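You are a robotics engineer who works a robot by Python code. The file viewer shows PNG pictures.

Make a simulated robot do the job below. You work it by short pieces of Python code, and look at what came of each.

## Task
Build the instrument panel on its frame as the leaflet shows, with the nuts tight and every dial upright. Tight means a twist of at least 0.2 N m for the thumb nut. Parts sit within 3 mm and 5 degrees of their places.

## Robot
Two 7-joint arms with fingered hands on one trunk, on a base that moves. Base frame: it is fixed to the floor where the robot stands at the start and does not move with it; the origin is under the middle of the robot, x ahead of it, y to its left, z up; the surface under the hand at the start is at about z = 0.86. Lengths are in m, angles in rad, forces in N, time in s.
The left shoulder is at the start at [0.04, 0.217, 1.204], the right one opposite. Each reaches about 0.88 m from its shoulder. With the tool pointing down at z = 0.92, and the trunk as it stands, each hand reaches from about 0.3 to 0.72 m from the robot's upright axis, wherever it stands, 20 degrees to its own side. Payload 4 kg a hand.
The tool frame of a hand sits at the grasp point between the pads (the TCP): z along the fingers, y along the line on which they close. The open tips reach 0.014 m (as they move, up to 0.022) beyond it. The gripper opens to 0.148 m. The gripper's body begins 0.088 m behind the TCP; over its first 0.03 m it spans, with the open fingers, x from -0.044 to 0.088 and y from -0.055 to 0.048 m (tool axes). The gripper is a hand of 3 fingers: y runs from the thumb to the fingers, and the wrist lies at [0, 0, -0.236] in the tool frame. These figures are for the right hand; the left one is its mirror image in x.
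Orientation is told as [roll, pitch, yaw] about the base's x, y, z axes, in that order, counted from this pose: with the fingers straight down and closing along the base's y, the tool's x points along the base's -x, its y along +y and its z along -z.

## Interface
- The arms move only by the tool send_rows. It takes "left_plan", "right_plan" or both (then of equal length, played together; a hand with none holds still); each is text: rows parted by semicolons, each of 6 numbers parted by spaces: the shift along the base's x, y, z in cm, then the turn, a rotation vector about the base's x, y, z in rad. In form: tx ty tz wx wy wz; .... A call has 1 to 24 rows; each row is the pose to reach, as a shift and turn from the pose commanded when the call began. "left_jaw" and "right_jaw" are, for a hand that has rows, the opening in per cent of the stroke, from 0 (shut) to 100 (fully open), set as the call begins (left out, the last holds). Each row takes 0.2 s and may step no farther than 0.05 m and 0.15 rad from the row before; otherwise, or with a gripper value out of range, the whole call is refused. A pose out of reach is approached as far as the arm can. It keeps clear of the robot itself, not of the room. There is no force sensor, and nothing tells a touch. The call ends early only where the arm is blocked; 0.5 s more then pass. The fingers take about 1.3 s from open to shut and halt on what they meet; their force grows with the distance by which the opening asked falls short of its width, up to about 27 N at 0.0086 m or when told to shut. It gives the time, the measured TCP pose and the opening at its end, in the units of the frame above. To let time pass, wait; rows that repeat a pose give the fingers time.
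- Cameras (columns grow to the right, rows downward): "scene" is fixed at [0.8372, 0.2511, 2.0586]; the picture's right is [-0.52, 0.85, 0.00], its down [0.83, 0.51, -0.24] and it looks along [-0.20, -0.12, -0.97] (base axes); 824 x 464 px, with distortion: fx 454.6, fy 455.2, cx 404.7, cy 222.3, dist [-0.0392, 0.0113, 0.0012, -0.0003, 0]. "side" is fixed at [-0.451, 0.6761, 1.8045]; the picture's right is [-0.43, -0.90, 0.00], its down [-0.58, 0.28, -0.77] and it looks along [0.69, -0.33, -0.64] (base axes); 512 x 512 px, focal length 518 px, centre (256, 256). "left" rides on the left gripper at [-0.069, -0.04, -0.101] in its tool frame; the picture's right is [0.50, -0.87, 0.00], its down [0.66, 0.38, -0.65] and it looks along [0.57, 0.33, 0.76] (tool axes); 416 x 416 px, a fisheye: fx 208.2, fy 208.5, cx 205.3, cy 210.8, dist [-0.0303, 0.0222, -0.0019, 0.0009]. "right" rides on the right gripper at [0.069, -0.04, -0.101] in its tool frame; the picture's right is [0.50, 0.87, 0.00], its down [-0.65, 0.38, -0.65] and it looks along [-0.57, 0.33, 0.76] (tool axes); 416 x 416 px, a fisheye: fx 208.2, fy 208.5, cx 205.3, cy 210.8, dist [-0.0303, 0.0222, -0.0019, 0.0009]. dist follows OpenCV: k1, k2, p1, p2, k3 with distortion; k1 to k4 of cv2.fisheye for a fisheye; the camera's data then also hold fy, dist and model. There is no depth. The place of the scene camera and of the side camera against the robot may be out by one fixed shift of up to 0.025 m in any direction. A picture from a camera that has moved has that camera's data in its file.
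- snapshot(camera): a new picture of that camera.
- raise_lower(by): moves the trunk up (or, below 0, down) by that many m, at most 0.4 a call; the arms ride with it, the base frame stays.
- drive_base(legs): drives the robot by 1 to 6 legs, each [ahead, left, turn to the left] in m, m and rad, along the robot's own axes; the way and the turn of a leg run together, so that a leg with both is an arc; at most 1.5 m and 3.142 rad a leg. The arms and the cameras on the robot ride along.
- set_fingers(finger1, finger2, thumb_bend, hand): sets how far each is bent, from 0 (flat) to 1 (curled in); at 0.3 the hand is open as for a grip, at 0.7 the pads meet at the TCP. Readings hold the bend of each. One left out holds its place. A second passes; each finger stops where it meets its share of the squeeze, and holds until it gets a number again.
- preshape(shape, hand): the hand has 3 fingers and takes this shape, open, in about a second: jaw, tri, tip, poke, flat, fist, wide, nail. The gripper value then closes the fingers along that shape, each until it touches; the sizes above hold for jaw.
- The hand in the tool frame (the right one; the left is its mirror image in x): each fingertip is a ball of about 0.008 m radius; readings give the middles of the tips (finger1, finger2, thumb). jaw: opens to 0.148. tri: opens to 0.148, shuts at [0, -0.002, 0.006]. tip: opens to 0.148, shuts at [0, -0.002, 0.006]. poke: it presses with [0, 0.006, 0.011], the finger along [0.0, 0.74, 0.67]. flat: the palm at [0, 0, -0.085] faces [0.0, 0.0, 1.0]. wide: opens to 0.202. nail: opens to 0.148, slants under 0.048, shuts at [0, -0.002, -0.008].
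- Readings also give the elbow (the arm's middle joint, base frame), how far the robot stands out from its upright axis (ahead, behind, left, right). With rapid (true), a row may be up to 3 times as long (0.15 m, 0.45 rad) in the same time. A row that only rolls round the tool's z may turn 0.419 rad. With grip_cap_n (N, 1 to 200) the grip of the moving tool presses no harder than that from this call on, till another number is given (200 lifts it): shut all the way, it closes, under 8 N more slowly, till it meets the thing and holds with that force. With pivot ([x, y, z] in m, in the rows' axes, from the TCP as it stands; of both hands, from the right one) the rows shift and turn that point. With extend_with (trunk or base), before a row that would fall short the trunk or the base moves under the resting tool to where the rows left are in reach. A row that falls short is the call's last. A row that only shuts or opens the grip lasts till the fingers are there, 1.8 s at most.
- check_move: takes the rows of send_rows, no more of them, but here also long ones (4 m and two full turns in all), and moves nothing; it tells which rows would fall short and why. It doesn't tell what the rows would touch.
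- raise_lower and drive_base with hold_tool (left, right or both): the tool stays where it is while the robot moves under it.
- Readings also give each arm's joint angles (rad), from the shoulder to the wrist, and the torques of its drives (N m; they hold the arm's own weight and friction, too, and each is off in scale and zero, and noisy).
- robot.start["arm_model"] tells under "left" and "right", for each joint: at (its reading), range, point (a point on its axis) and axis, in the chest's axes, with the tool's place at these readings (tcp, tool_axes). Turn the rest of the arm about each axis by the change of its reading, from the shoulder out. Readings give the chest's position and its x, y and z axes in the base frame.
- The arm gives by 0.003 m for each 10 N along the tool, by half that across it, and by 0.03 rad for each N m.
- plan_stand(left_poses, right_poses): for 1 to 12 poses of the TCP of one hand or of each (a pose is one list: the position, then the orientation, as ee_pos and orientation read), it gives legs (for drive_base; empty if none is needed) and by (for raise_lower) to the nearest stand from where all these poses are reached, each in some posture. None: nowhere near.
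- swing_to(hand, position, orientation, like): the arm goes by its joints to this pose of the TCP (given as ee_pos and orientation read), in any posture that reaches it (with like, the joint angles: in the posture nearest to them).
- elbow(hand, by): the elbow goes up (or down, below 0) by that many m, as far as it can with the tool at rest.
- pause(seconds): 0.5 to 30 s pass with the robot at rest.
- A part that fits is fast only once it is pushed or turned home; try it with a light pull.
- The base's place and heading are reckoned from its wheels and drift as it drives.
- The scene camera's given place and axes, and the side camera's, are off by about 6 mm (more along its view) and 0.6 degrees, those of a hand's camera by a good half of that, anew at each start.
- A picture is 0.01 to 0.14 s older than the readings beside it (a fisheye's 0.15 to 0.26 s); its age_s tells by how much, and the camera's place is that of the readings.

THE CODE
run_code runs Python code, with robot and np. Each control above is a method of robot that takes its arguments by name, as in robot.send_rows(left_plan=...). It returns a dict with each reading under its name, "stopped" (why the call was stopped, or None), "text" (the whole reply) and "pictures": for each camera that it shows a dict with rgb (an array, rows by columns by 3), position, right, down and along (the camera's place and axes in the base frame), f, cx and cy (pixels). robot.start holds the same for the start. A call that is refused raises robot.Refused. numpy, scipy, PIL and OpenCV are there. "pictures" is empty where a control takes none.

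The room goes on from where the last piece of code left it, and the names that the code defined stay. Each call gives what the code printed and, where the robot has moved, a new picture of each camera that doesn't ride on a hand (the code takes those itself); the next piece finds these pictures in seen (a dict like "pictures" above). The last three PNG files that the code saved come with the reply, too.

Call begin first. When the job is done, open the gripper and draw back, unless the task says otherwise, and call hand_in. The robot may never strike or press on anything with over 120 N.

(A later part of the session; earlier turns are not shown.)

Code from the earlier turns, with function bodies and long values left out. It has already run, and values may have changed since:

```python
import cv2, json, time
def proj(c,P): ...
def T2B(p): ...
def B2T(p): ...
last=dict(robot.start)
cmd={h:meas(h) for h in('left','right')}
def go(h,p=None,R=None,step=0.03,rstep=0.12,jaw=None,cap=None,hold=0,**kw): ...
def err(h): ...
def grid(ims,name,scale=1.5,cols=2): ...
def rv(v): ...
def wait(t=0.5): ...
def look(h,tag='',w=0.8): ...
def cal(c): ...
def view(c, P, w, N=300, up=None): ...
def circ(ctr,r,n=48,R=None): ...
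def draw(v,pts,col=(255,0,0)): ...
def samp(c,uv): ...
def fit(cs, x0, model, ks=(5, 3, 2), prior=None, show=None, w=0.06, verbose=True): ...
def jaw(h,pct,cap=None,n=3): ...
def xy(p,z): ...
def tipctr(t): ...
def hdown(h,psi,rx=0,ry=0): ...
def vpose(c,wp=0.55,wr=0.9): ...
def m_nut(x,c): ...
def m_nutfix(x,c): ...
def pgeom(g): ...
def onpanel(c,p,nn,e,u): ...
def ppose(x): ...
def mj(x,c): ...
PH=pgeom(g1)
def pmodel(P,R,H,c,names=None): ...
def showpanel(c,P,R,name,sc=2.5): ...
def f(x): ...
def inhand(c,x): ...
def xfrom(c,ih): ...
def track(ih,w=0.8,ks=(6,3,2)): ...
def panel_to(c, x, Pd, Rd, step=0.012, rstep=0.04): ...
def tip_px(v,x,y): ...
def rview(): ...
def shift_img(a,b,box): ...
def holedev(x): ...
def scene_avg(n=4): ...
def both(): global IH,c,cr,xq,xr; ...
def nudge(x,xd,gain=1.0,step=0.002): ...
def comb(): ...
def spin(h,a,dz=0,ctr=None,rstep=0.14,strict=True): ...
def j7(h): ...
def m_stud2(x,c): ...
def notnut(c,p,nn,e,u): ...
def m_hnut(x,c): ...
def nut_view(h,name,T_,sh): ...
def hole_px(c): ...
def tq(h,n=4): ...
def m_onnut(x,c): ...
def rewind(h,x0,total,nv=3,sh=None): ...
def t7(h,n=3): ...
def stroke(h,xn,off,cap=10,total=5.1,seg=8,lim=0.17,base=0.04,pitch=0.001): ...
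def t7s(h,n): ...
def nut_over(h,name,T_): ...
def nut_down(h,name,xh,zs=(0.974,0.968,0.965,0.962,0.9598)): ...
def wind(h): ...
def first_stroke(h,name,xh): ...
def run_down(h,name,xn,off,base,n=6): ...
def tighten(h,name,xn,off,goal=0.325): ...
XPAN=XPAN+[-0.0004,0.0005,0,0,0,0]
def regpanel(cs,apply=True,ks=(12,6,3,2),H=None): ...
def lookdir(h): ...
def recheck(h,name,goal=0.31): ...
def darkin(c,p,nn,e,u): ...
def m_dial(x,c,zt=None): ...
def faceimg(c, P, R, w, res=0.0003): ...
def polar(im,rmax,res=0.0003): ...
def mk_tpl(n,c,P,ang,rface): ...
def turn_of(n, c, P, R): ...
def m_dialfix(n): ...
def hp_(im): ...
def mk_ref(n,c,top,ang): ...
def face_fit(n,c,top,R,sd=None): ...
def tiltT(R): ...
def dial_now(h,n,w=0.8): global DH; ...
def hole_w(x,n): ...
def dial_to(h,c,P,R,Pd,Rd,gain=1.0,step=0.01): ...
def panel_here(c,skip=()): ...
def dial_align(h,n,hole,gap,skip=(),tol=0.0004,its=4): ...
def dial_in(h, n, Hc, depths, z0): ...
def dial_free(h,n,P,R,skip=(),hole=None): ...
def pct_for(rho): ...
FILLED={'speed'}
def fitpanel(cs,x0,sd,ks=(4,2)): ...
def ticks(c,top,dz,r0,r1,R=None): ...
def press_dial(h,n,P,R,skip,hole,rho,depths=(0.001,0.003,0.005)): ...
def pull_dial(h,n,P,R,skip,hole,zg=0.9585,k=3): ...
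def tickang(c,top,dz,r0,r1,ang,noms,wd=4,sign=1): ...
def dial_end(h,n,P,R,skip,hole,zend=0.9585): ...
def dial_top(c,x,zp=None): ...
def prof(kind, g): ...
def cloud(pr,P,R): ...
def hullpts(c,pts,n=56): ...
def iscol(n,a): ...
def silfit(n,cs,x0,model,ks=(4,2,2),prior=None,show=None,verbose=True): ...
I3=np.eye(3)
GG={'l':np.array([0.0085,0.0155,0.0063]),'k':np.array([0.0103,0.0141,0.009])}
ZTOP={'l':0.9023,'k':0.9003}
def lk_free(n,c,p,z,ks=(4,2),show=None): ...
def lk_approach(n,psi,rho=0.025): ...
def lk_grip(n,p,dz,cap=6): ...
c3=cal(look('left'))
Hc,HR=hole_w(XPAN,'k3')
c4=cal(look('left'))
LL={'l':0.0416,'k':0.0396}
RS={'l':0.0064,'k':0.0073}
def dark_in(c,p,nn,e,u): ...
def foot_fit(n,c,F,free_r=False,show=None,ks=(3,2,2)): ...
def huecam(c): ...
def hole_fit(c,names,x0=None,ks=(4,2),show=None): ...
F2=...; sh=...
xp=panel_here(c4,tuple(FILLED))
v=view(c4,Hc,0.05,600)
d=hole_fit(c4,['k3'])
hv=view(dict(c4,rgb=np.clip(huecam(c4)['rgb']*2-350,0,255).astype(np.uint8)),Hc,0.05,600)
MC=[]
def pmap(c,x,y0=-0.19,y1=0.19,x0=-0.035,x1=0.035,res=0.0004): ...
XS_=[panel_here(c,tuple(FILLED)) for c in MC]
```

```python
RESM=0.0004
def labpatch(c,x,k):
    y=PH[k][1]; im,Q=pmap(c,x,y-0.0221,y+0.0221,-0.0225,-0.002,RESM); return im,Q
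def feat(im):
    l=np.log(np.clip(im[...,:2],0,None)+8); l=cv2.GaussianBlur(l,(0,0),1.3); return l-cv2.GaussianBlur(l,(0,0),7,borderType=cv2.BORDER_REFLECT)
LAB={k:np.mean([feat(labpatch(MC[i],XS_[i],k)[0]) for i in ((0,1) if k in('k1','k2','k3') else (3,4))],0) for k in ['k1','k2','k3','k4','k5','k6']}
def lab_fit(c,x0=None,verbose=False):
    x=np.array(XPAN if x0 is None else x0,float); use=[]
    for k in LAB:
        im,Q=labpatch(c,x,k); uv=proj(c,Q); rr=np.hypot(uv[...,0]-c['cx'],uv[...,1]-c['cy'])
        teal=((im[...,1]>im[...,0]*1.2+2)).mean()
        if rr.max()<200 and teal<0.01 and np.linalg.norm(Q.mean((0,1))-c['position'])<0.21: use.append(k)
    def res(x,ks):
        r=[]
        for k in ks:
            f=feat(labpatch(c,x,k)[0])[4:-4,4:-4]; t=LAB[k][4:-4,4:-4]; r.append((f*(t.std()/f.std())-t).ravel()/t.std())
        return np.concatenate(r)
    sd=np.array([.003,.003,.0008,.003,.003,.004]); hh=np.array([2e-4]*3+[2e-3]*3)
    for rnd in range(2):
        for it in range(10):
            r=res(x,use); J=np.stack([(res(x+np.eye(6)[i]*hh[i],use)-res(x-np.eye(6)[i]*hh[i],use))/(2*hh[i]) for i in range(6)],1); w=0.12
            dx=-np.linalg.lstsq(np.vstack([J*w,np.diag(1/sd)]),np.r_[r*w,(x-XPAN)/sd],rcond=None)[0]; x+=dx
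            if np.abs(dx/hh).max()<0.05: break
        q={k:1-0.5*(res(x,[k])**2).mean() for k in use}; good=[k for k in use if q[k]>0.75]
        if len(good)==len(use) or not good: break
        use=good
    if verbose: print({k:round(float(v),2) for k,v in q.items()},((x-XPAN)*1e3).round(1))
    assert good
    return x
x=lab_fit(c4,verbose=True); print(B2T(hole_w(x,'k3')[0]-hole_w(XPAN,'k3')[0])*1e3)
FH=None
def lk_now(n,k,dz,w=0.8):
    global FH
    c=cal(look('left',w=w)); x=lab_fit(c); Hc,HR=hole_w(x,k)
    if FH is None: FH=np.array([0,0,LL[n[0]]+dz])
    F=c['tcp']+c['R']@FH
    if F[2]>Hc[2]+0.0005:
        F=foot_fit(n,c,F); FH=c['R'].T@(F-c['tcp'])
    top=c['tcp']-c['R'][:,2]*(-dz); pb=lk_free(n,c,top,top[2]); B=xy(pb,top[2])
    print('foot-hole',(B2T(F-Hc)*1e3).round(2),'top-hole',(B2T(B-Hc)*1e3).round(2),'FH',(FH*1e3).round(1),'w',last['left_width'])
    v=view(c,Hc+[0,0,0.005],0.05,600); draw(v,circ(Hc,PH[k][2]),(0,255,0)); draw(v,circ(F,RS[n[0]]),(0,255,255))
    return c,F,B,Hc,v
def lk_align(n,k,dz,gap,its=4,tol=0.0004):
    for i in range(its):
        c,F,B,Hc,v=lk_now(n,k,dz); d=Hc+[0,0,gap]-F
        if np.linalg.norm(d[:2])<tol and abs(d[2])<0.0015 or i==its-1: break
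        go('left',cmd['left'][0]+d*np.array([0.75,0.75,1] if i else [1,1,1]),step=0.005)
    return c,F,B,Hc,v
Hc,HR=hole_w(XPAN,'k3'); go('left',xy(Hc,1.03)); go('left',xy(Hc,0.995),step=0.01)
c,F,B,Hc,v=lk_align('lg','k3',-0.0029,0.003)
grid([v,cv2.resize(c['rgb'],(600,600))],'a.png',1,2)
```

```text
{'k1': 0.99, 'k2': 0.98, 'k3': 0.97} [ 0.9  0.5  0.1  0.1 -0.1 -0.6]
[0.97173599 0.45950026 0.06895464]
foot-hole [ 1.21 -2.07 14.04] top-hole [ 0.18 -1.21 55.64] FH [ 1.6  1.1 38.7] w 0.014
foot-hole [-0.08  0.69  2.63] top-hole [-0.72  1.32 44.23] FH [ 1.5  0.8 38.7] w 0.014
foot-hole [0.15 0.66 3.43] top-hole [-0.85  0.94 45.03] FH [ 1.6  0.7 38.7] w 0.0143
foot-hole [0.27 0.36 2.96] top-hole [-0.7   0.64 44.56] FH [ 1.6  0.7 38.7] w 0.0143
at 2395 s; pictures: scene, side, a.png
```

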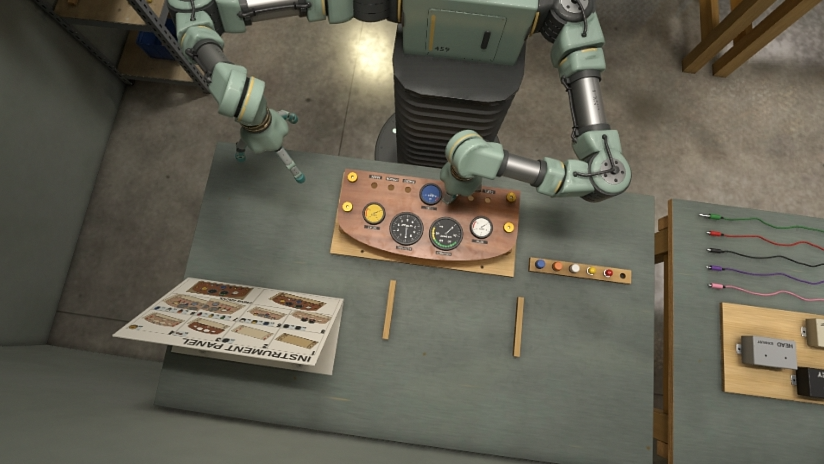

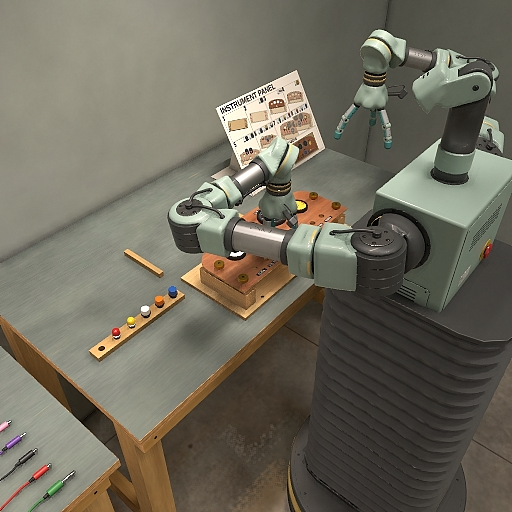

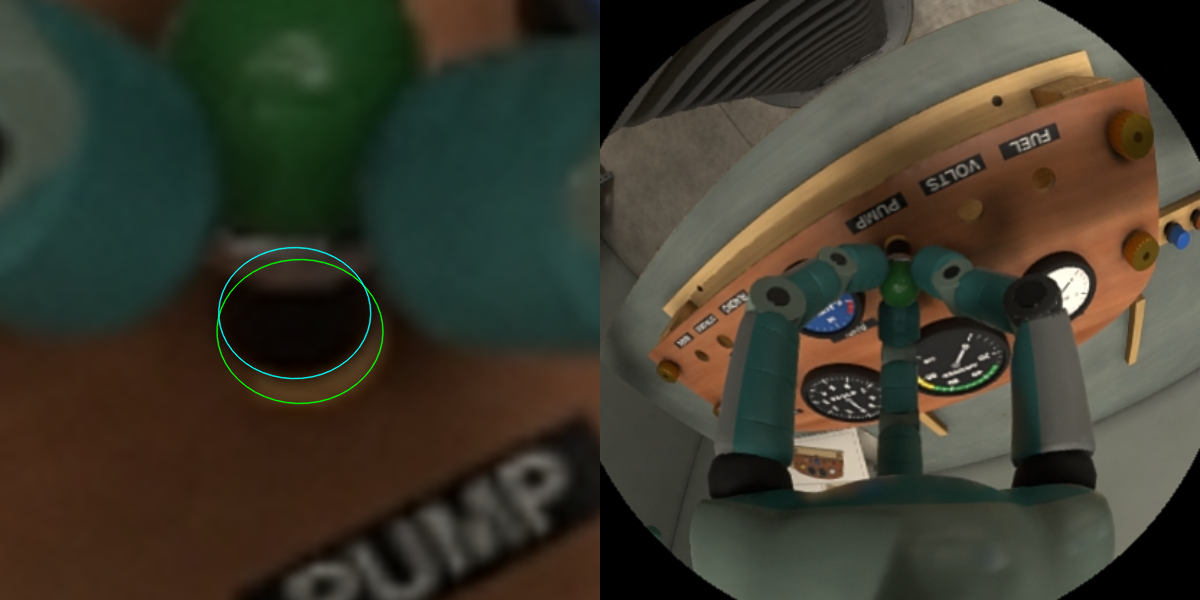

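```python
def inhand(n,c,dz):
    top=c['tcp']+c['R'][:,2]*dz; pb=lk_free(n,c,top,top[2]); return c['R'].T@(xy(pb,top[2])-c['tcp'])
def lk_in(n,k,dz,c,F,Hc,depths):
    p0=cmd['left'][0].copy()-xy((F-Hc)*0.5,0); z0=F[2]-Hc[2]; ref=inhand(n,c,dz); t0=tq('left',2); vs=[]
    for dp in depths:
        go('left',p0-[0,0,z0+dp],step=0.001 if dp<0.007 else 0.002); c=cal(look('left',w=0.6)); t=tq('left',2); s=inhand(n,c,dz)-ref
        print(' depth',dp,'shift',(s*1e3).round(2),'w',last['left_width'],'tcp-hole',(B2T(c['tcp']-Hc)*1e3).round(1),(t-t0).round(1).tolist()); vs.append(view(c,Hc+[0,0,0.01],0.05,300))
        if np.linalg.norm(s)>0.0015 or t[0]-t0[0]<-2.0: print('RESIST'); return c,vs,False
    return c,vs,True
c,vs,ok=lk_in('lg','k3',-0.0029,c,F,Hc,[0.001,0.003,0.006,0.012,0.018])
grid(vs,'a.png',1.1,5)
```

```text
depth 0.001 shift [-0.04  0.1  -0.  ] w 0.0132 tcp-hole [-1.5  0.4 38.3] [-0.0, 0.2, -0.0, 0.0, -0.0, 0.0, -0.0]
 depth 0.003 shift [ 0.32 -0.19  0.  ] w 0.014 tcp-hole [-1.5  0.2 35.9] [0.1, 0.2, -0.1, 0.1, 0.0, -0.0, -0.0]
 depth 0.006 shift [0.84 0.58 0.01] w 0.0126 tcp-hole [-1.2  0.3 34. ] [-1.9, -0.0, -1.6, 0.5, 0.5, 0.4, 0.0]
 depth 0.012 shift [0.37 0.27 0.  ] w 0.0137 tcp-hole [-1.2  0.1 27.3] [-0.1, -0.1, -0.3, 0.3, 0.1, 0.2, 0.0]
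 depth 0.018 shift [0.03 0.13 0.  ] w 0.0122 tcp-hole [-1.  -0.4 21.2] [-0.4, 1.0, -0.5, 0.3, 0.1, 0.3, -0.0]
at 2409 s; pictures: scene, side, a.png
```

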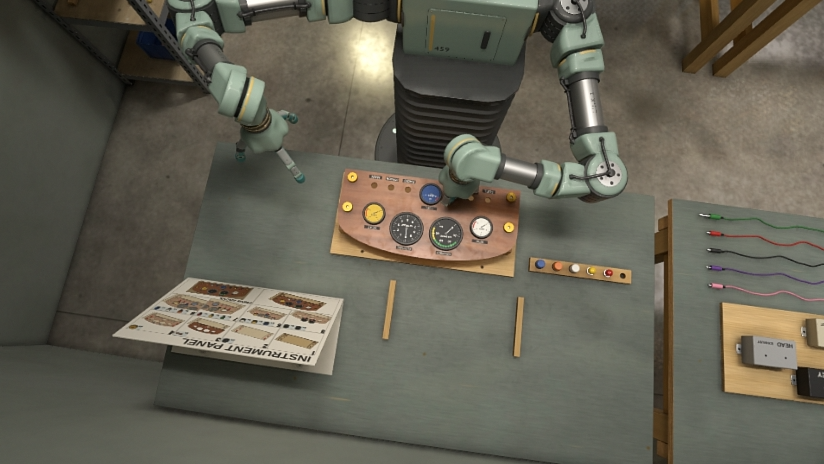

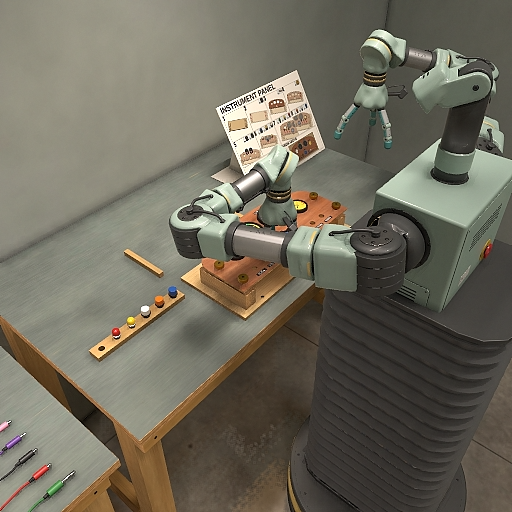

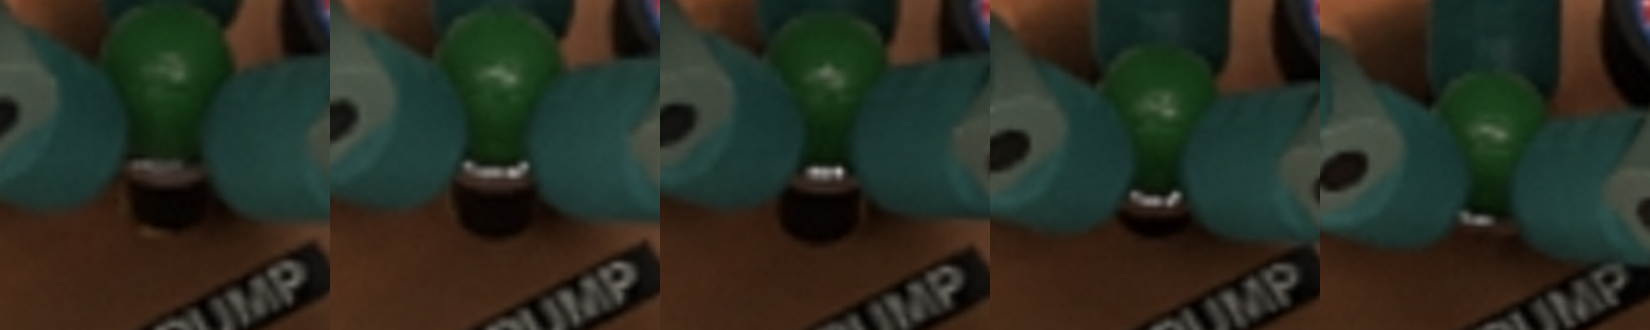

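```python
def lk_seen(n,k,c=None,show=None):
    c=cal(look('left')) if c is None else c; x=lab_fit(c); Hc,HR=hole_w(x,k)
    z=silfit(n,[c],[0.0185,0.0],lambda y,c:cloud(prof(n[0],GG[n[0]]),Hc+[0,0,y[0]]+y[1]*np.cross([0,0,1.],lookdir('left')),I3),ks=(5,3,2),show=show,verbose=False)
    print(n,'top over panel %.1f mm, aside %.1f mm'%(z[0]*1e3,z[1]*1e3)); return c,Hc,z[0]
def lk_release(n,k,Hc,zend=0.0170):
    go('left',xy(cmd['left'][0],0.9425+zend),step=0.001); wait(0.5)
    jaw('left',0,cap=2,n=3); jaw('left',pct_for(0.024),n=4); go('left',cmd['left'][0]+[0,0,0.012],step=0.003); go('left',xy(Hc,0.99),step=0.006)
    sh=[]; c,Hc,z=lk_seen(n,k,show=sh); return c,Hc,z,sh
c,Hc,z,sh=lk_release('lg','k3',Hc)
grid([cv2.resize(sh[0]['rgb'],(600,600)),cv2.resize(c['rgb'],(600,600))],'a.png',1,2)
```

```text
lg top over panel 17.8 mm, aside -0.3 mm
at 2417 s; pictures: scene, side, a.png
```

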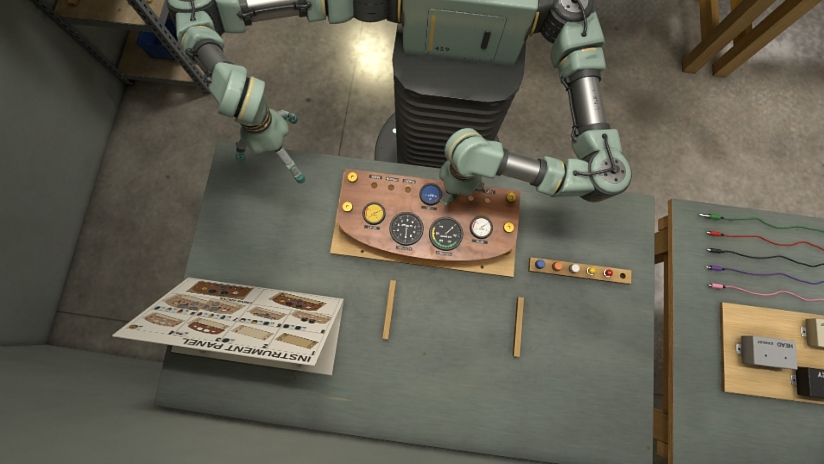

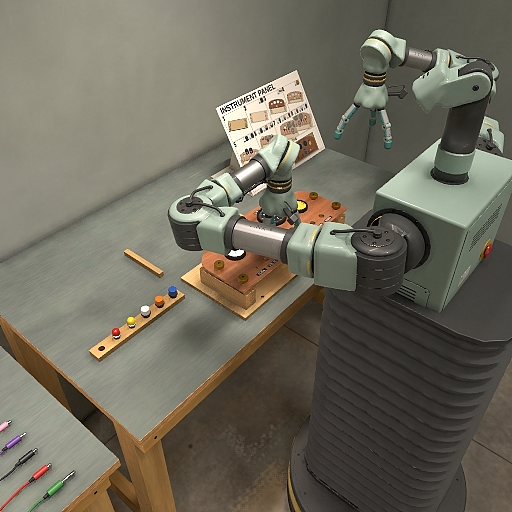

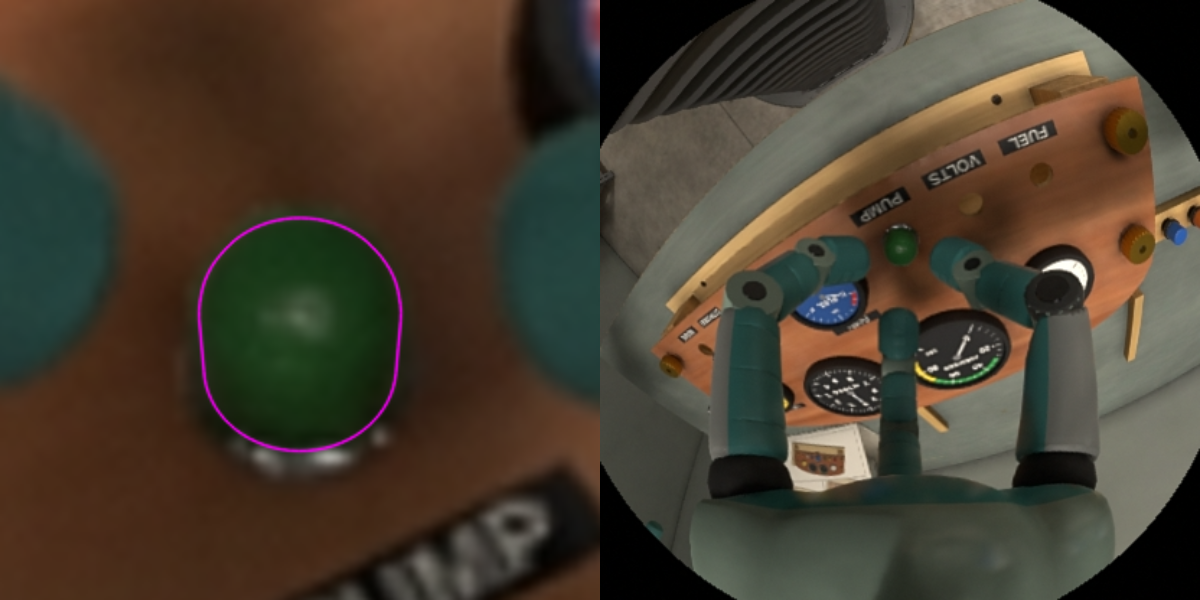

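```python
def lk_press(n,k,Hc,zc,maxd=0.007,lim=4.0):
    h='left'; go(h,xy(Hc,0.99),step=0.006); jaw(h,2,cap=200,n=4); go(h,xy(Hc,zc+0.003),step=0.003); t0=tq(h,2); d=-0.001
    while d<maxd+1e-6:
        go(h,xy(Hc,zc-d),step=0.001); t=tq(h,2); print(' press',round(d,4),err(h)[0],last['left_width'],(t-t0).round(1))
        if t0[0]-t[0]>lim: break
        d+=0.002
    go(h,xy(Hc,0.99),step=0.004); jaw(h,pct_for(0.024),n=4)
    return lk_seen(n,k)
def lk_pull(n,k,Hc,zg=0.9595):
    h='left'; go(h,xy(Hc,zg),step=0.005); jaw(h,0,cap=5,n=4); t0=tq(h,2); c,_,z0=lk_seen(n,k); held=True
    for i in range(2):
        go(h,cmd[h][0]+[0,0,0.0012],step=0.0012); t=tq(h,2); c,_,z=lk_seen(n,k); print(' pull',round(c['tcp'][2],4),last['left_width'],(t-t0).round(1))
        if z>z0+0.0015: held=False; break
        if t[0]-t0[0]>1.6: break
    go(h,xy(cmd[h][0],zg),step=0.0012); jaw(h,pct_for(0.024),n=4); go(h,cmd[h][0]+[0,0,0.012],step=0.003); go(h,xy(Hc,0.99),step=0.006)
    sh=[]; c,Hc,z=lk_seen(n,k,show=sh); print('held',held); return c,Hc,z,sh
c,Hc,z=lk_press('lg','k3',Hc,0.9425+0.018+0.0142)
c,Hc,z,sh=lk_pull('lg','k3',Hc)
grid([cv2.resize(sh[0]['rgb'],(600,600)),cv2.resize(c['rgb'],(600,600))],'a.png',1,2)
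```

```text
press -0.001 [ 0.2 -0.7 -0.3] 0.0036 [0.  0.1 0.  0.1 0.  0.  0. ]
 press 0.001 [ 0.6 -1.6 -0.6] 0.0036 [ 0.1  0.  -0.   0.2  0.   0.  -0. ]
 press 0.003 [ 0.3 -1.2  0.8] 0.0031 [-0.7 -0.2 -0.5  0.1 -0.  -0.1  0. ]
 press 0.005 [ 0.9 -2.   1.7] 0.003 [-1.8  0.8 -1.7  0.1  0.1  0.1  0. ]
 press 0.007 [ 0.7 -2.1  3.4] 0.0013 [-3.5  0.9 -3.   0.1 -0.1  0.1  0. ]
lg top over panel 18.6 mm, aside 0.0 mm
lg top over panel 18.7 mm, aside -0.2 mm
lg top over panel 18.5 mm, aside -0.2 mm
 pull 0.9602 0.011 [ 0.5  1.   0.2 -0.  -0.   0.2  0. ]
lg top over panel 18.5 mm, aside 0.0 mm
 pull 0.9614 0.0108 [ 1.5  1.1  0.9 -0.1 -0.1  0.2  0. ]
lg top over panel 18.6 mm, aside -0.0 mm
held True
at 2450 s; pictures: scene, side, a.png
```

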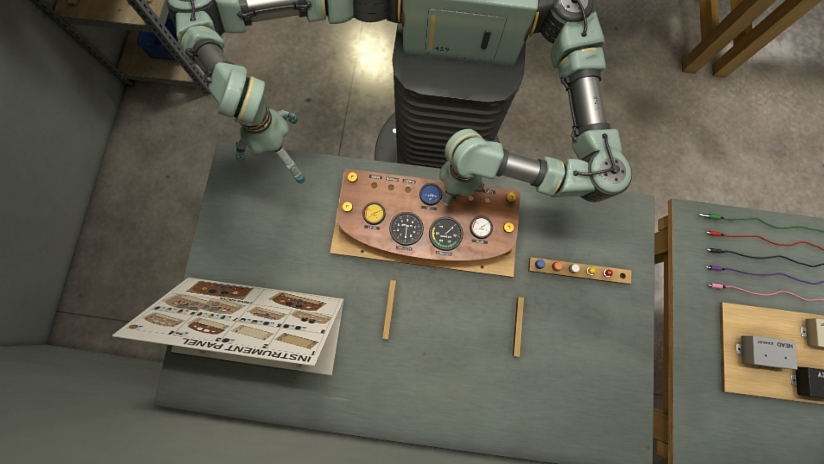

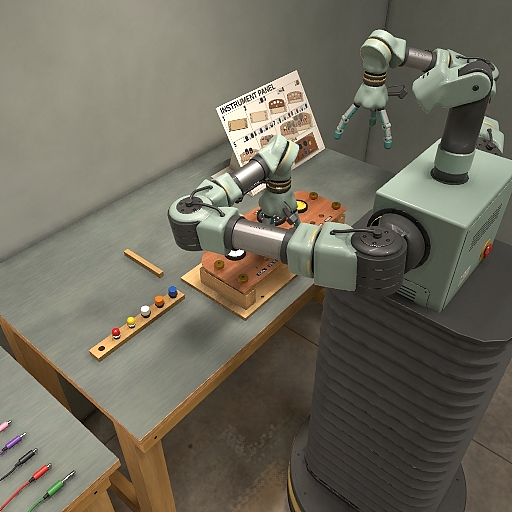

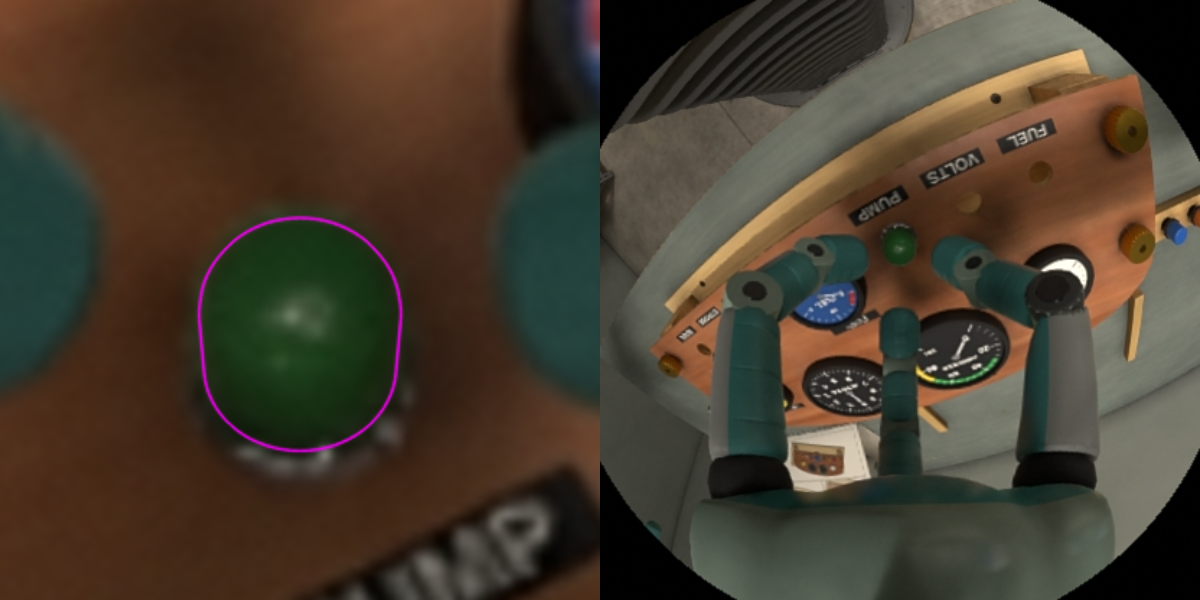

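```python
FILLED.add('k3')
def lk_lift(n,dz):
    c1=cal(look('left',w=0)); ref=inhand(n,c1,dz); t0=tq('left',1)
    go('left',cmd['left'][0]+[0,0,0.005],step=0.0025); c2=cal(look('left')); s=inhand(n,c2,dz)-ref; print('lift shift',(s*1e3).round(2),(tq('left',1)-t0).round(1),last['left_width'])
    assert np.linalg.norm(s)<0.0014
    go('left',cmd['left'][0]+[0,0,0.012],step=0.003); go('left',cmd['left'][0]+[0,0,0.02],step=0.007); c3=cal(look('left')); print((inhand(n,c3,dz)-ref).round(4),last['left_width']); return c3
go('left',xy(cmd['left'][0],1.02))
p,c,sh=lk_approach('ly',np.radians(30),rho=0.024)
p,c1,sh2=lk_grip('ly',p,-0.0028); DZ=c1['tcp'][2]-ZTOP['l']; print(DZ)
c3=lk_lift('ly',DZ)
grid([view(c1,xy(p,0.89),0.09,600),view(c3,c3['tcp']-[0,0,0.03],0.07,600),cv2.resize(c3['rgb'],(600,600))],'a.png',1,3)
```

```text
0.9423 [0.6381 0.3444] [-0.4 -1.6 -0.6]
0.9223 [0.6384 0.3446] [-0.7 -0.9 -0.8]
off [-0.2  0.1 -0. ]
grip 0.0144 [ 0.4 -0.   2.8] (array([-0.00012612, -0.00035765]), np.float64(0.014642535803565455), np.float64(0.0057666666666666665))
-0.002778232908911882
lift shift [-0.08 -0.18 -0.  ] [-0.1 -0.2  0.  -0.1  0.   0.   0. ] 0.0144
[-0.0002  0.      0.    ] 0.0144
at 2470 s; pictures: scene, side, a.png
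```

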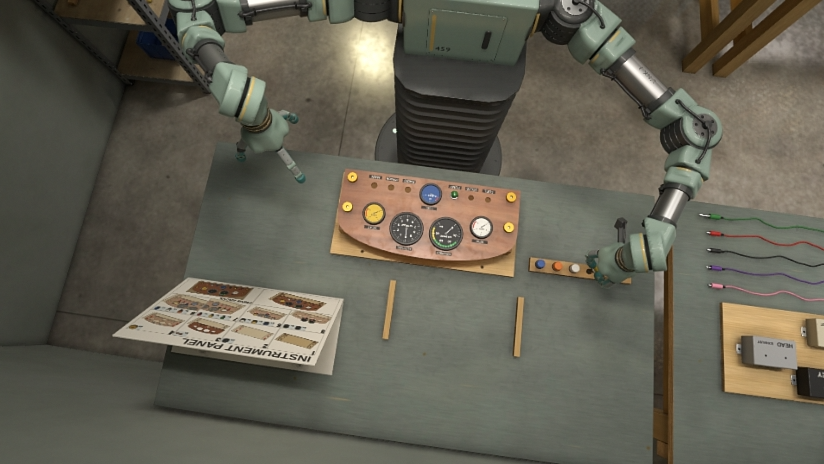

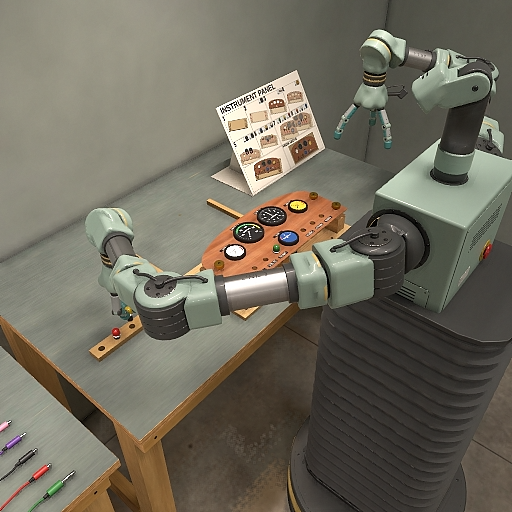

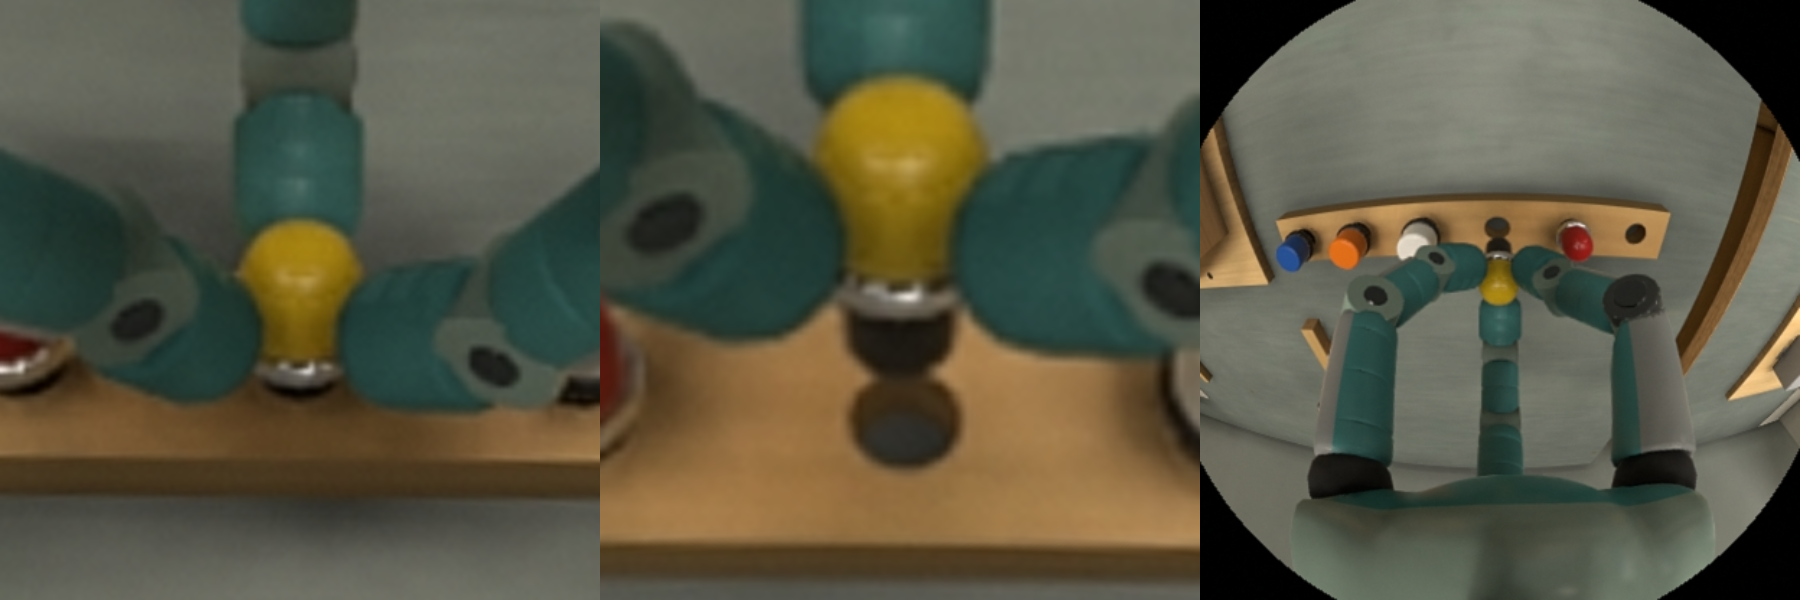

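```python
def lk_carry(n,k,psi,dz):
    global FH
    FH=None; Hc,HR=hole_w(XPAN,k)
    go('left',xy(cmd['left'][0],1.025),step=0.02); go('left',xy(Hc,1.025),hdown('left',psi),step=0.025,rstep=0.1); go('left',xy(Hc,0.995),step=0.01); print(j7('left'))
    return lk_align(n,k,dz,0.0025,its=5)
c,F,B,Hc,v=lk_carry('ly','k2',0.0,DZ)
assert np.linalg.norm((F-Hc)[:2])<0.0008 and np.linalg.norm((F-B)[:2])<0.0025
c,vs,ok=lk_in('ly','k2',DZ,c,F,Hc,[0.001,0.003,0.006,0.012,0.018])
grid([cv2.resize(v['rgb'],(300,300))]+vs,'a.png',1,6)
```

```text
2.457
foot-hole [-0.07 -0.78 13.31] top-hole [ 0.07 -0.95 54.91] FH [ 0.4  0.3 38.8] w 0.0143
foot-hole [ 0.28 -0.4   2.52] top-hole [ 0.33 -0.47 44.12] FH [ 0.8  0.6 38.8] w 0.0145
foot-hole [0.26 0.54 2.34] top-hole [ 0.26  0.35 43.94] FH [ 0.9  0.5 38.8] w 0.0149
foot-hole [-1.09  1.39  3.32] top-hole [-0.81 -0.46 44.92] FH [ 0.5 -0.5 38.8] w 0.0146
foot-hole [-0.03 -1.27  1.97] top-hole [ 0.4  -2.06 43.57] FH [ 0.2  0.  38.8] w 0.014
Traceback (most recent call last):
  File "code164", line 7, in <module>
    assert np.linalg.norm((F-Hc)[:2])<0.0008 and np.linalg.norm((F-B)[:2])<0.0025
           ^^^^^^^^^^^^^^^^^^^^^^^^^^^^^^^^^^^^^^^^^^^^^^^^^^^^^^^^^^^^^^^^^^^^^^
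AssertionError
at 2484 s; pictures: scene, side
```

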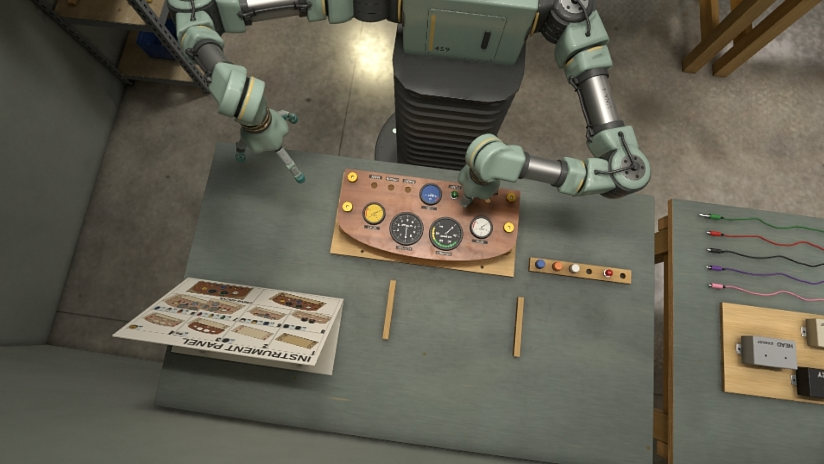

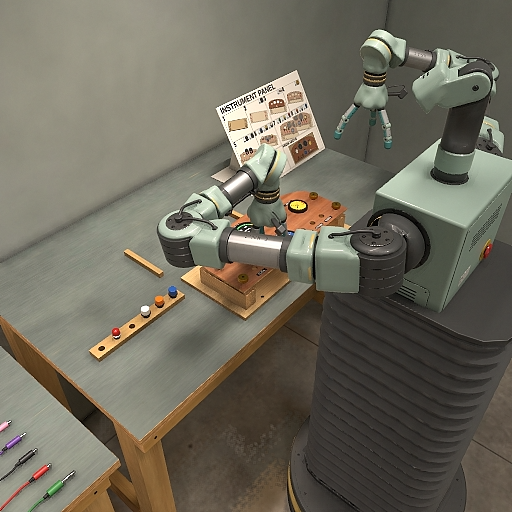

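```python
def lk_align(n,k,dz,gap,its=5,tol=0.0005):
    global AIM
    E=[]
    for i in range(its):
        c,F,B,Hc,v=lk_now(n,k,dz); d=Hc+[0,0,gap]-F; E.append(cmd['left'][0]+d); AIM=np.mean(E,0)
        if i>=2 and np.linalg.norm(d[:2])<tol and abs(d[2])<0.0015 or i==its-1: break
        go('left',AIM,step=0.005)
    AIM=AIM-[0,0,gap]
    return c,F,B,Hc,v
def lk_in(n,k,dz,c,F,Hc,depths):
    ref=inhand(n,c,dz); t0=tq('left',2); vs=[]
    for dp in depths:
        go('left',AIM-[0,0,dp],step=0.001 if dp<0.007 else 0.002); c=cal(look('left',w=0.6)); t=tq('left',2); s=inhand(n,c,dz)-ref
        print(' depth',dp,'shift',(s*1e3).round(2),'w',last['left_width'],'tcp-hole',(B2T(c['tcp']-Hc)*1e3).round(1),(t-t0).round(1).tolist()); vs.append(view(c,Hc+[0,0,0.01],0.05,300))
        if np.linalg.norm(s)>0.0017 or t[0]-t0[0]<-2.0: print('RESIST'); return c,vs,False
    return c,vs,True
c,F,B,Hc,v=lk_align('ly','k2',DZ,0.0025)
c,vs,ok=lk_in('ly','k2',DZ,c,F,Hc,[0.001,0.003,0.006,0.012,0.018])
grid([cv2.resize(v['rgb'],(300,300))]+vs,'a.png',1,6)
```

```text
foot-hole [-0.1  -1.24  2.03] top-hole [ 0.41 -1.94 43.63] FH [ 0.1  0.1 38.8] w 0.014
foot-hole [-0.04 -0.22  2.91] top-hole [ 2.000e-02 -7.200e-01  4.451e+01] FH [ 0.2 -0.  38.8] w 0.014
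foot-hole [-0.01  0.68  2.65] top-hole [ 0.22 -0.25 44.25] FH [ 0.3  0.  38.8] w 0.0143
foot-hole [0.04 0.66 2.67] top-hole [ 0.29 -0.2  44.27] FH [ 0.4 -0.  38.8] w 0.0143
foot-hole [ 0.1  -0.41  2.55] top-hole [ 0.29 -1.31 44.15] FH [ 0.3 -0.1 38.8] w 0.0143
 depth 0.001 shift [-0.3  -0.61  0.  ] w 0.0135 tcp-hole [ 0.3 -0.1 37.9] [0.1, -0.3, -0.0, 0.0, 0.0, 0.0, 0.0]
 depth 0.003 shift [-0.35 -1.43  0.  ] w 0.0143 tcp-hole [ 0.3 -0.5 36.4] [-0.1, 0.1, -0.0, 0.0, -0.0, 0.0, 0.0]
 depth 0.006 shift [ 0.69 -0.12 -0.  ] w 0.0115 tcp-hole [-0.1 -0.3 33.2] [-0.0, -0.1, -0.2, 0.2, 0.1, 0.1, 0.0]
 depth 0.012 shift [ 0.49 -0.31 -0.  ] w 0.0113 tcp-hole [ 0.3  0.2 26.9] [-0.2, 0.2, -0.3, 0.3, 0.0, 0.2, 0.0]
 depth 0.018 shift [-0.11 -0.67  0.  ] w 0.0112 tcp-hole [ 0.2 -0.6 21.4] [0.1, -0.3, 0.0, 0.2, 0.0, 0.0, 0.0]
at 2503 s; pictures: scene, side, a.png
```

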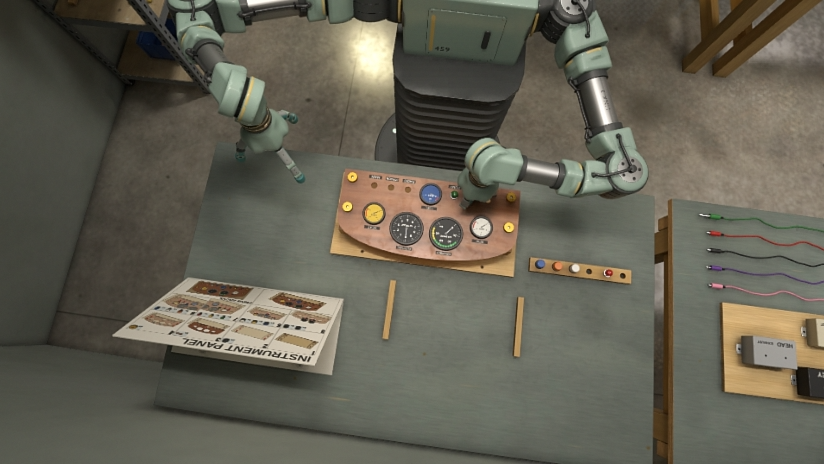

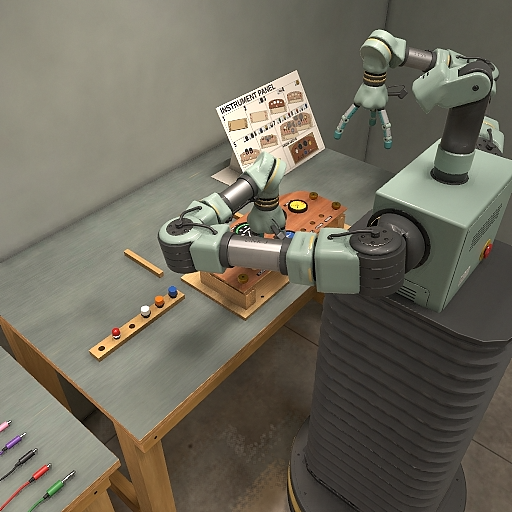

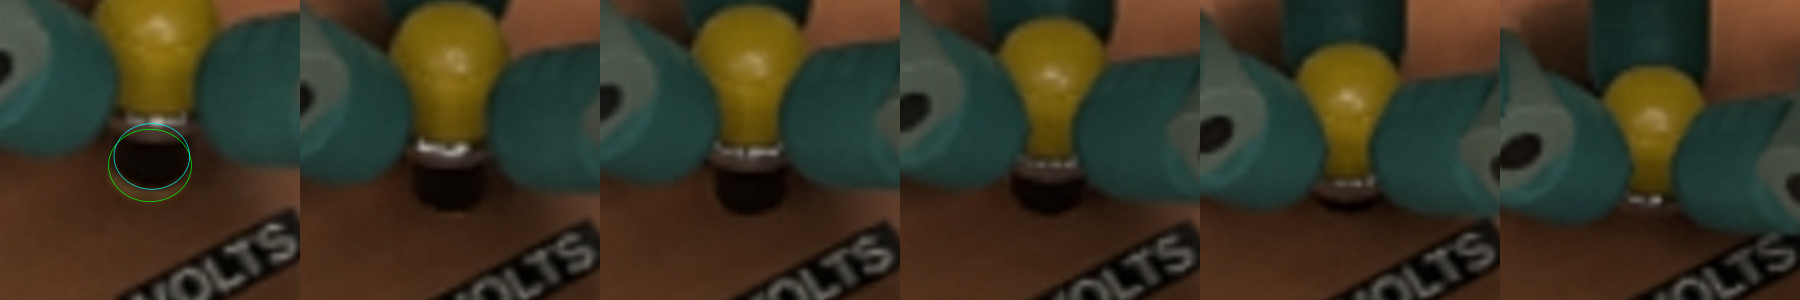

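```python
c,Hc,z,sh=lk_release('ly','k2',Hc); assert z<0.021
c,Hc,z=lk_press('ly','k2',Hc,0.9425+0.018+0.0122,lim=3.4)
c,Hc,z,sh=lk_pull('ly','k2',Hc); FILLED.add('k2')
grid([cv2.resize(sh[0]['rgb'],(600,600)),cv2.resize(c['rgb'],(600,600))],'a.png',1,2)
```

```text
ly top over panel 20.4 mm, aside 0.3 mm
 press -0.001 [-0.  -0.8 -1.6] 0.0035 [-0.3 -0.3 -0.   0.1 -0.  -0.  -0. ]
 press 0.001 [-0.7  0.2  0.2] 0.0031 [-1.2 -0.1 -0.7  0.1 -0.1 -0.1  0. ]
 press 0.003 [-0.  -0.8  1.7] 0.0035 [-1.9  0.3 -1.2 -0.2 -0.2 -0.1 -0. ]
 press 0.005 [-0.4 -0.2  3.5] 0.0023 [-3.2  0.4 -2.5 -0.4 -0.1 -0.1 -0. ]
 press 0.007 [-0.2 -0.7  5.2] 0.0035 [-3.9 -0.  -3.1 -0.5 -0.2 -0.1 -0. ]
ly top over panel 19.8 mm, aside 0.3 mm
ly top over panel 19.9 mm, aside 0.2 mm
ly top over panel 19.9 mm, aside 0.2 mm
 pull 0.9598 0.0112 [1.5 0.6 0.9 0.3 0.1 0.2 0. ]
ly top over panel 20.1 mm, aside 0.2 mm
 pull 0.9605 0.0111 [1.7 0.5 1.1 0.2 0.1 0.2 0. ]
ly top over panel 20.1 mm, aside 0.1 mm
held True
at 2545 s; pictures: scene, side, a.png
```

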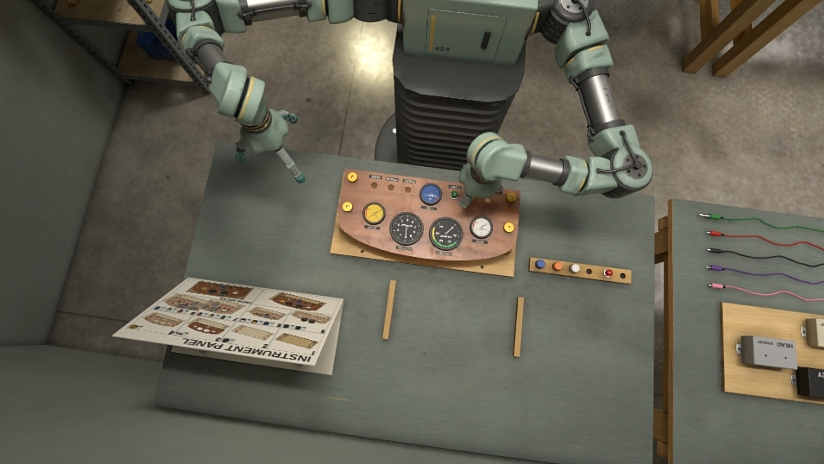

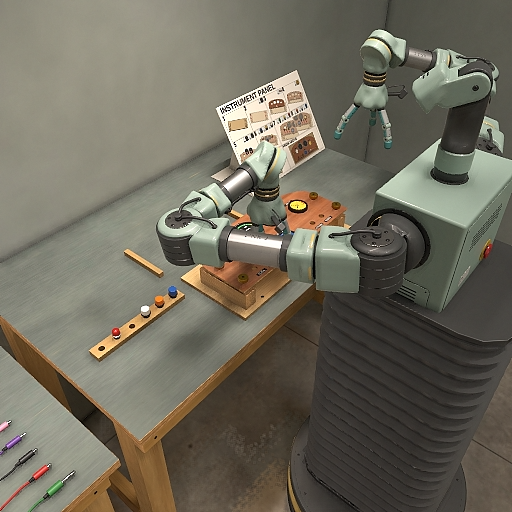

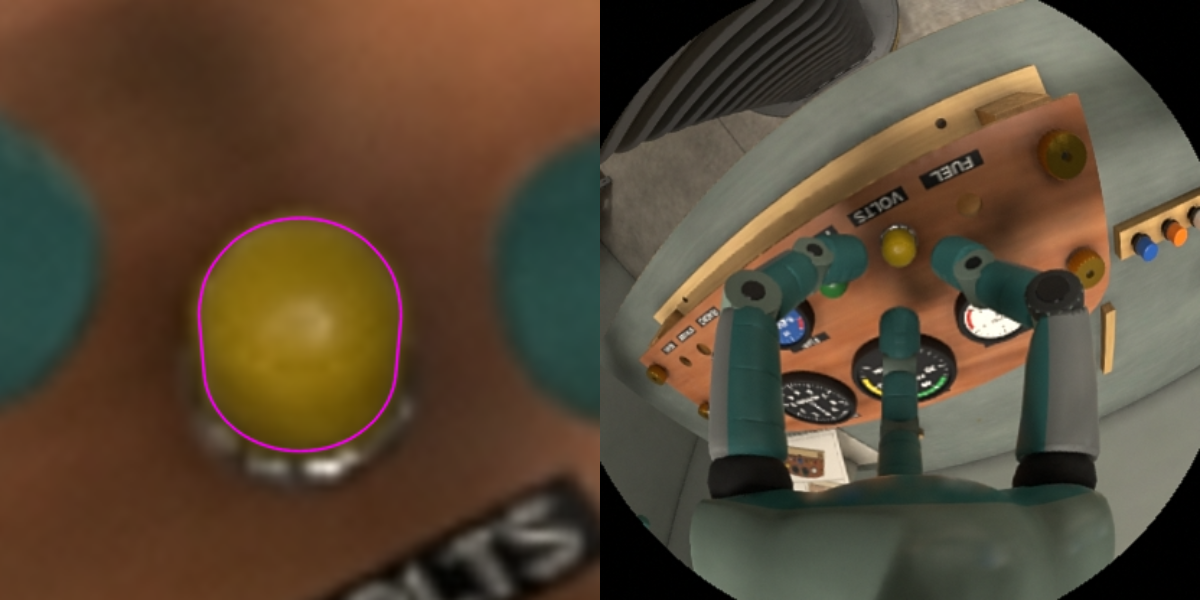

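```python
go('left',xy(cmd['left'][0],1.02))
p,c,sh=lk_approach('lr',0.0,rho=0.025)
p,c1,sh2=lk_grip('lr',p,-0.0028); DZ=c1['tcp'][2]-ZTOP['l']; print(DZ)
c3=lk_lift('lr',DZ)
c,F,B,Hc,v=lk_carry('lr','k1',np.radians(-20),DZ)
assert np.linalg.norm((F-Hc)[:2])<0.0015 and np.linalg.norm((F-B)[:2])<0.0025
c,vs,ok=lk_in('lr','k1',DZ,c,F,Hc,[0.001,0.003,0.006,0.012,0.018])
grid([cv2.resize(v['rgb'],(300,300))]+vs,'a.png',1,6)
```

```text
0.9423 [0.6378 0.3889] [-0.6 -1.8  0. ]
0.9223 [0.638  0.3888] [-0.2 -0.6  0.4]
off [-0.   0.2 -0.2]
grip 0.0134 [-0.8 -0.1  2.6] (array([-0.00134609, -0.00025847]), np.float64(0.014833150905347583), np.float64(0.0061333333333333335))
-0.0026483712048070984
lift shift [ 0.16 -0.2   0.  ] [-0.2 -0.1  0.   0.   0.   0.  -0. ] 0.0147
[-0.     -0.0004  0.    ] 0.0148
2.072
foot-hole [ 0.72 -1.68 14.41] top-hole [ 0.1  -0.93 56.01] FH [ 0.5  0.5 39. ] w 0.0151
Traceback (most recent call last):
  File "code165", line 5, in lk_align
    c,F,B,Hc,v=lk_now(n,k,dz); d=Hc+[0,0,gap]-F; E.append(cmd['left'][0]+d); AIM=np.mean(E,0)
               ~~~~~~^^^^^^^^
  File "code159", line 34, in lk_now
    c=cal(look('left',w=w)); x=lab_fit(c); Hc,HR=hole_w(x,k)
                               ~~~~~~~^^^
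  File "code159", line 21, in lab_fit
    r=res(x,use); J=np.stack([(res(x+np.eye(6)[i]*hh[i],use)-res(x-np.eye(6)[i]*hh[i],use))/(2*hh[i]) for i in range(6)],1); w=0.12
  File "code159", line 17, in res
    return np.concatenate(r)
           ~~~~~~~~~~~~~~^^^
ValueError: need at least one array to concatenate
at 2574 s; pictures: scene, side
```

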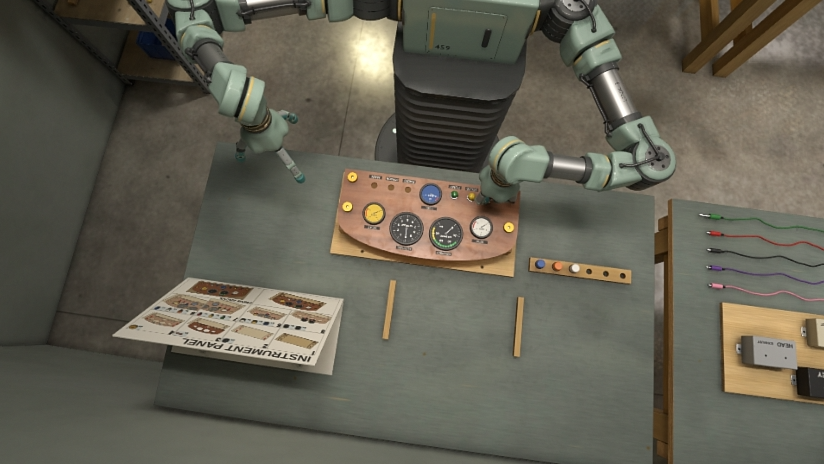

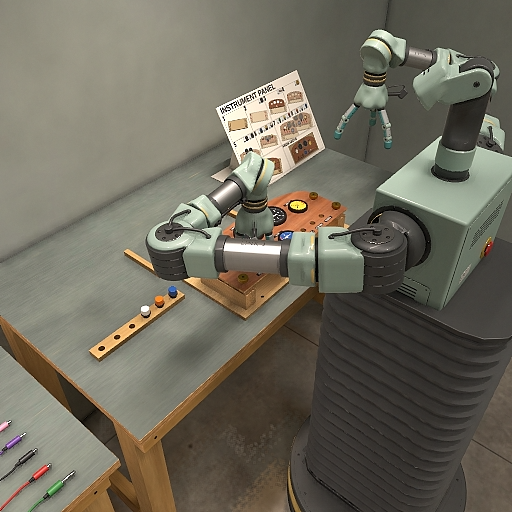

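```python
go('left',cmd['left'][0]+[0,0,0.005],step=0.005); go('left',None,hdown('left',np.radians(-5)),rstep=0.08); FH=None
c,F,B,Hc,v=lk_align('lr','k1',DZ,0.0025)
assert np.linalg.norm((F-Hc)[:2])<0.0015 and np.linalg.norm((F-B)[:2])<0.0025
c,vs,ok=lk_in('lr','k1',DZ,c,F,Hc,[0.001,0.003,0.006,0.012,0.018])
grid([cv2.resize(v['rgb'],(300,300))]+vs,'a.png',1,6); grid([c],'b.png',1.5,1)
```

```text
foot-hole [-1.06  1.4   6.37] top-hole [-1.64  1.29 47.97] FH [ 0.4  0.3 38.9] w 0.0151
foot-hole [ 0.31 -0.77  2.86] top-hole [-4.000e-02 -7.900e-01  4.446e+01] FH [ 0.4  0.4 38.9] w 0.0151
foot-hole [ 0.37 -0.7   2.81] top-hole [-0.   -0.82 44.41] FH [ 0.4  0.4 38.9] w 0.0151
foot-hole [0.25 0.33 2.87] top-hole [-0.4   0.35 44.47] FH [ 0.4  0.3 38.9] w 0.0151
 depth 0.001 shift [-0.14 -0.28  0.  ] w 0.015 tcp-hole [-0.6  0.6 38.1] [-0.1, 0.4, -0.1, -0.0, 0.0, 0.0, 0.0]
 depth 0.003 shift [ 0.23  0.09 -0.  ] w 0.015 tcp-hole [-0.8  0.6 36.2] [-0.0, 0.3, -0.0, 0.1, 0.0, 0.0, 0.0]
 depth 0.006 shift [ 0.65  0.14 -0.  ] w 0.0149 tcp-hole [-0.1  0.1 32.9] [-0.2, 0.5, 0.0, 0.2, 0.0, -0.0, 0.0]
 depth 0.012 shift [ 0.21 -0.51  0.  ] w 0.0143 tcp-hole [-0.1 -0.1 27. ] [-0.0, 0.4, 0.0, 0.2, 0.0, -0.0, 0.0]
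 depth 0.018 shift [ 0.45 -0.23 -0.  ] w 0.0135 tcp-hole [ 0.2  0.6 20.5] [-0.5, 1.0, -0.5, 0.5, 0.2, 0.3, 0.0]
at 2594 s; pictures: scene, side, a.png, b.png
```

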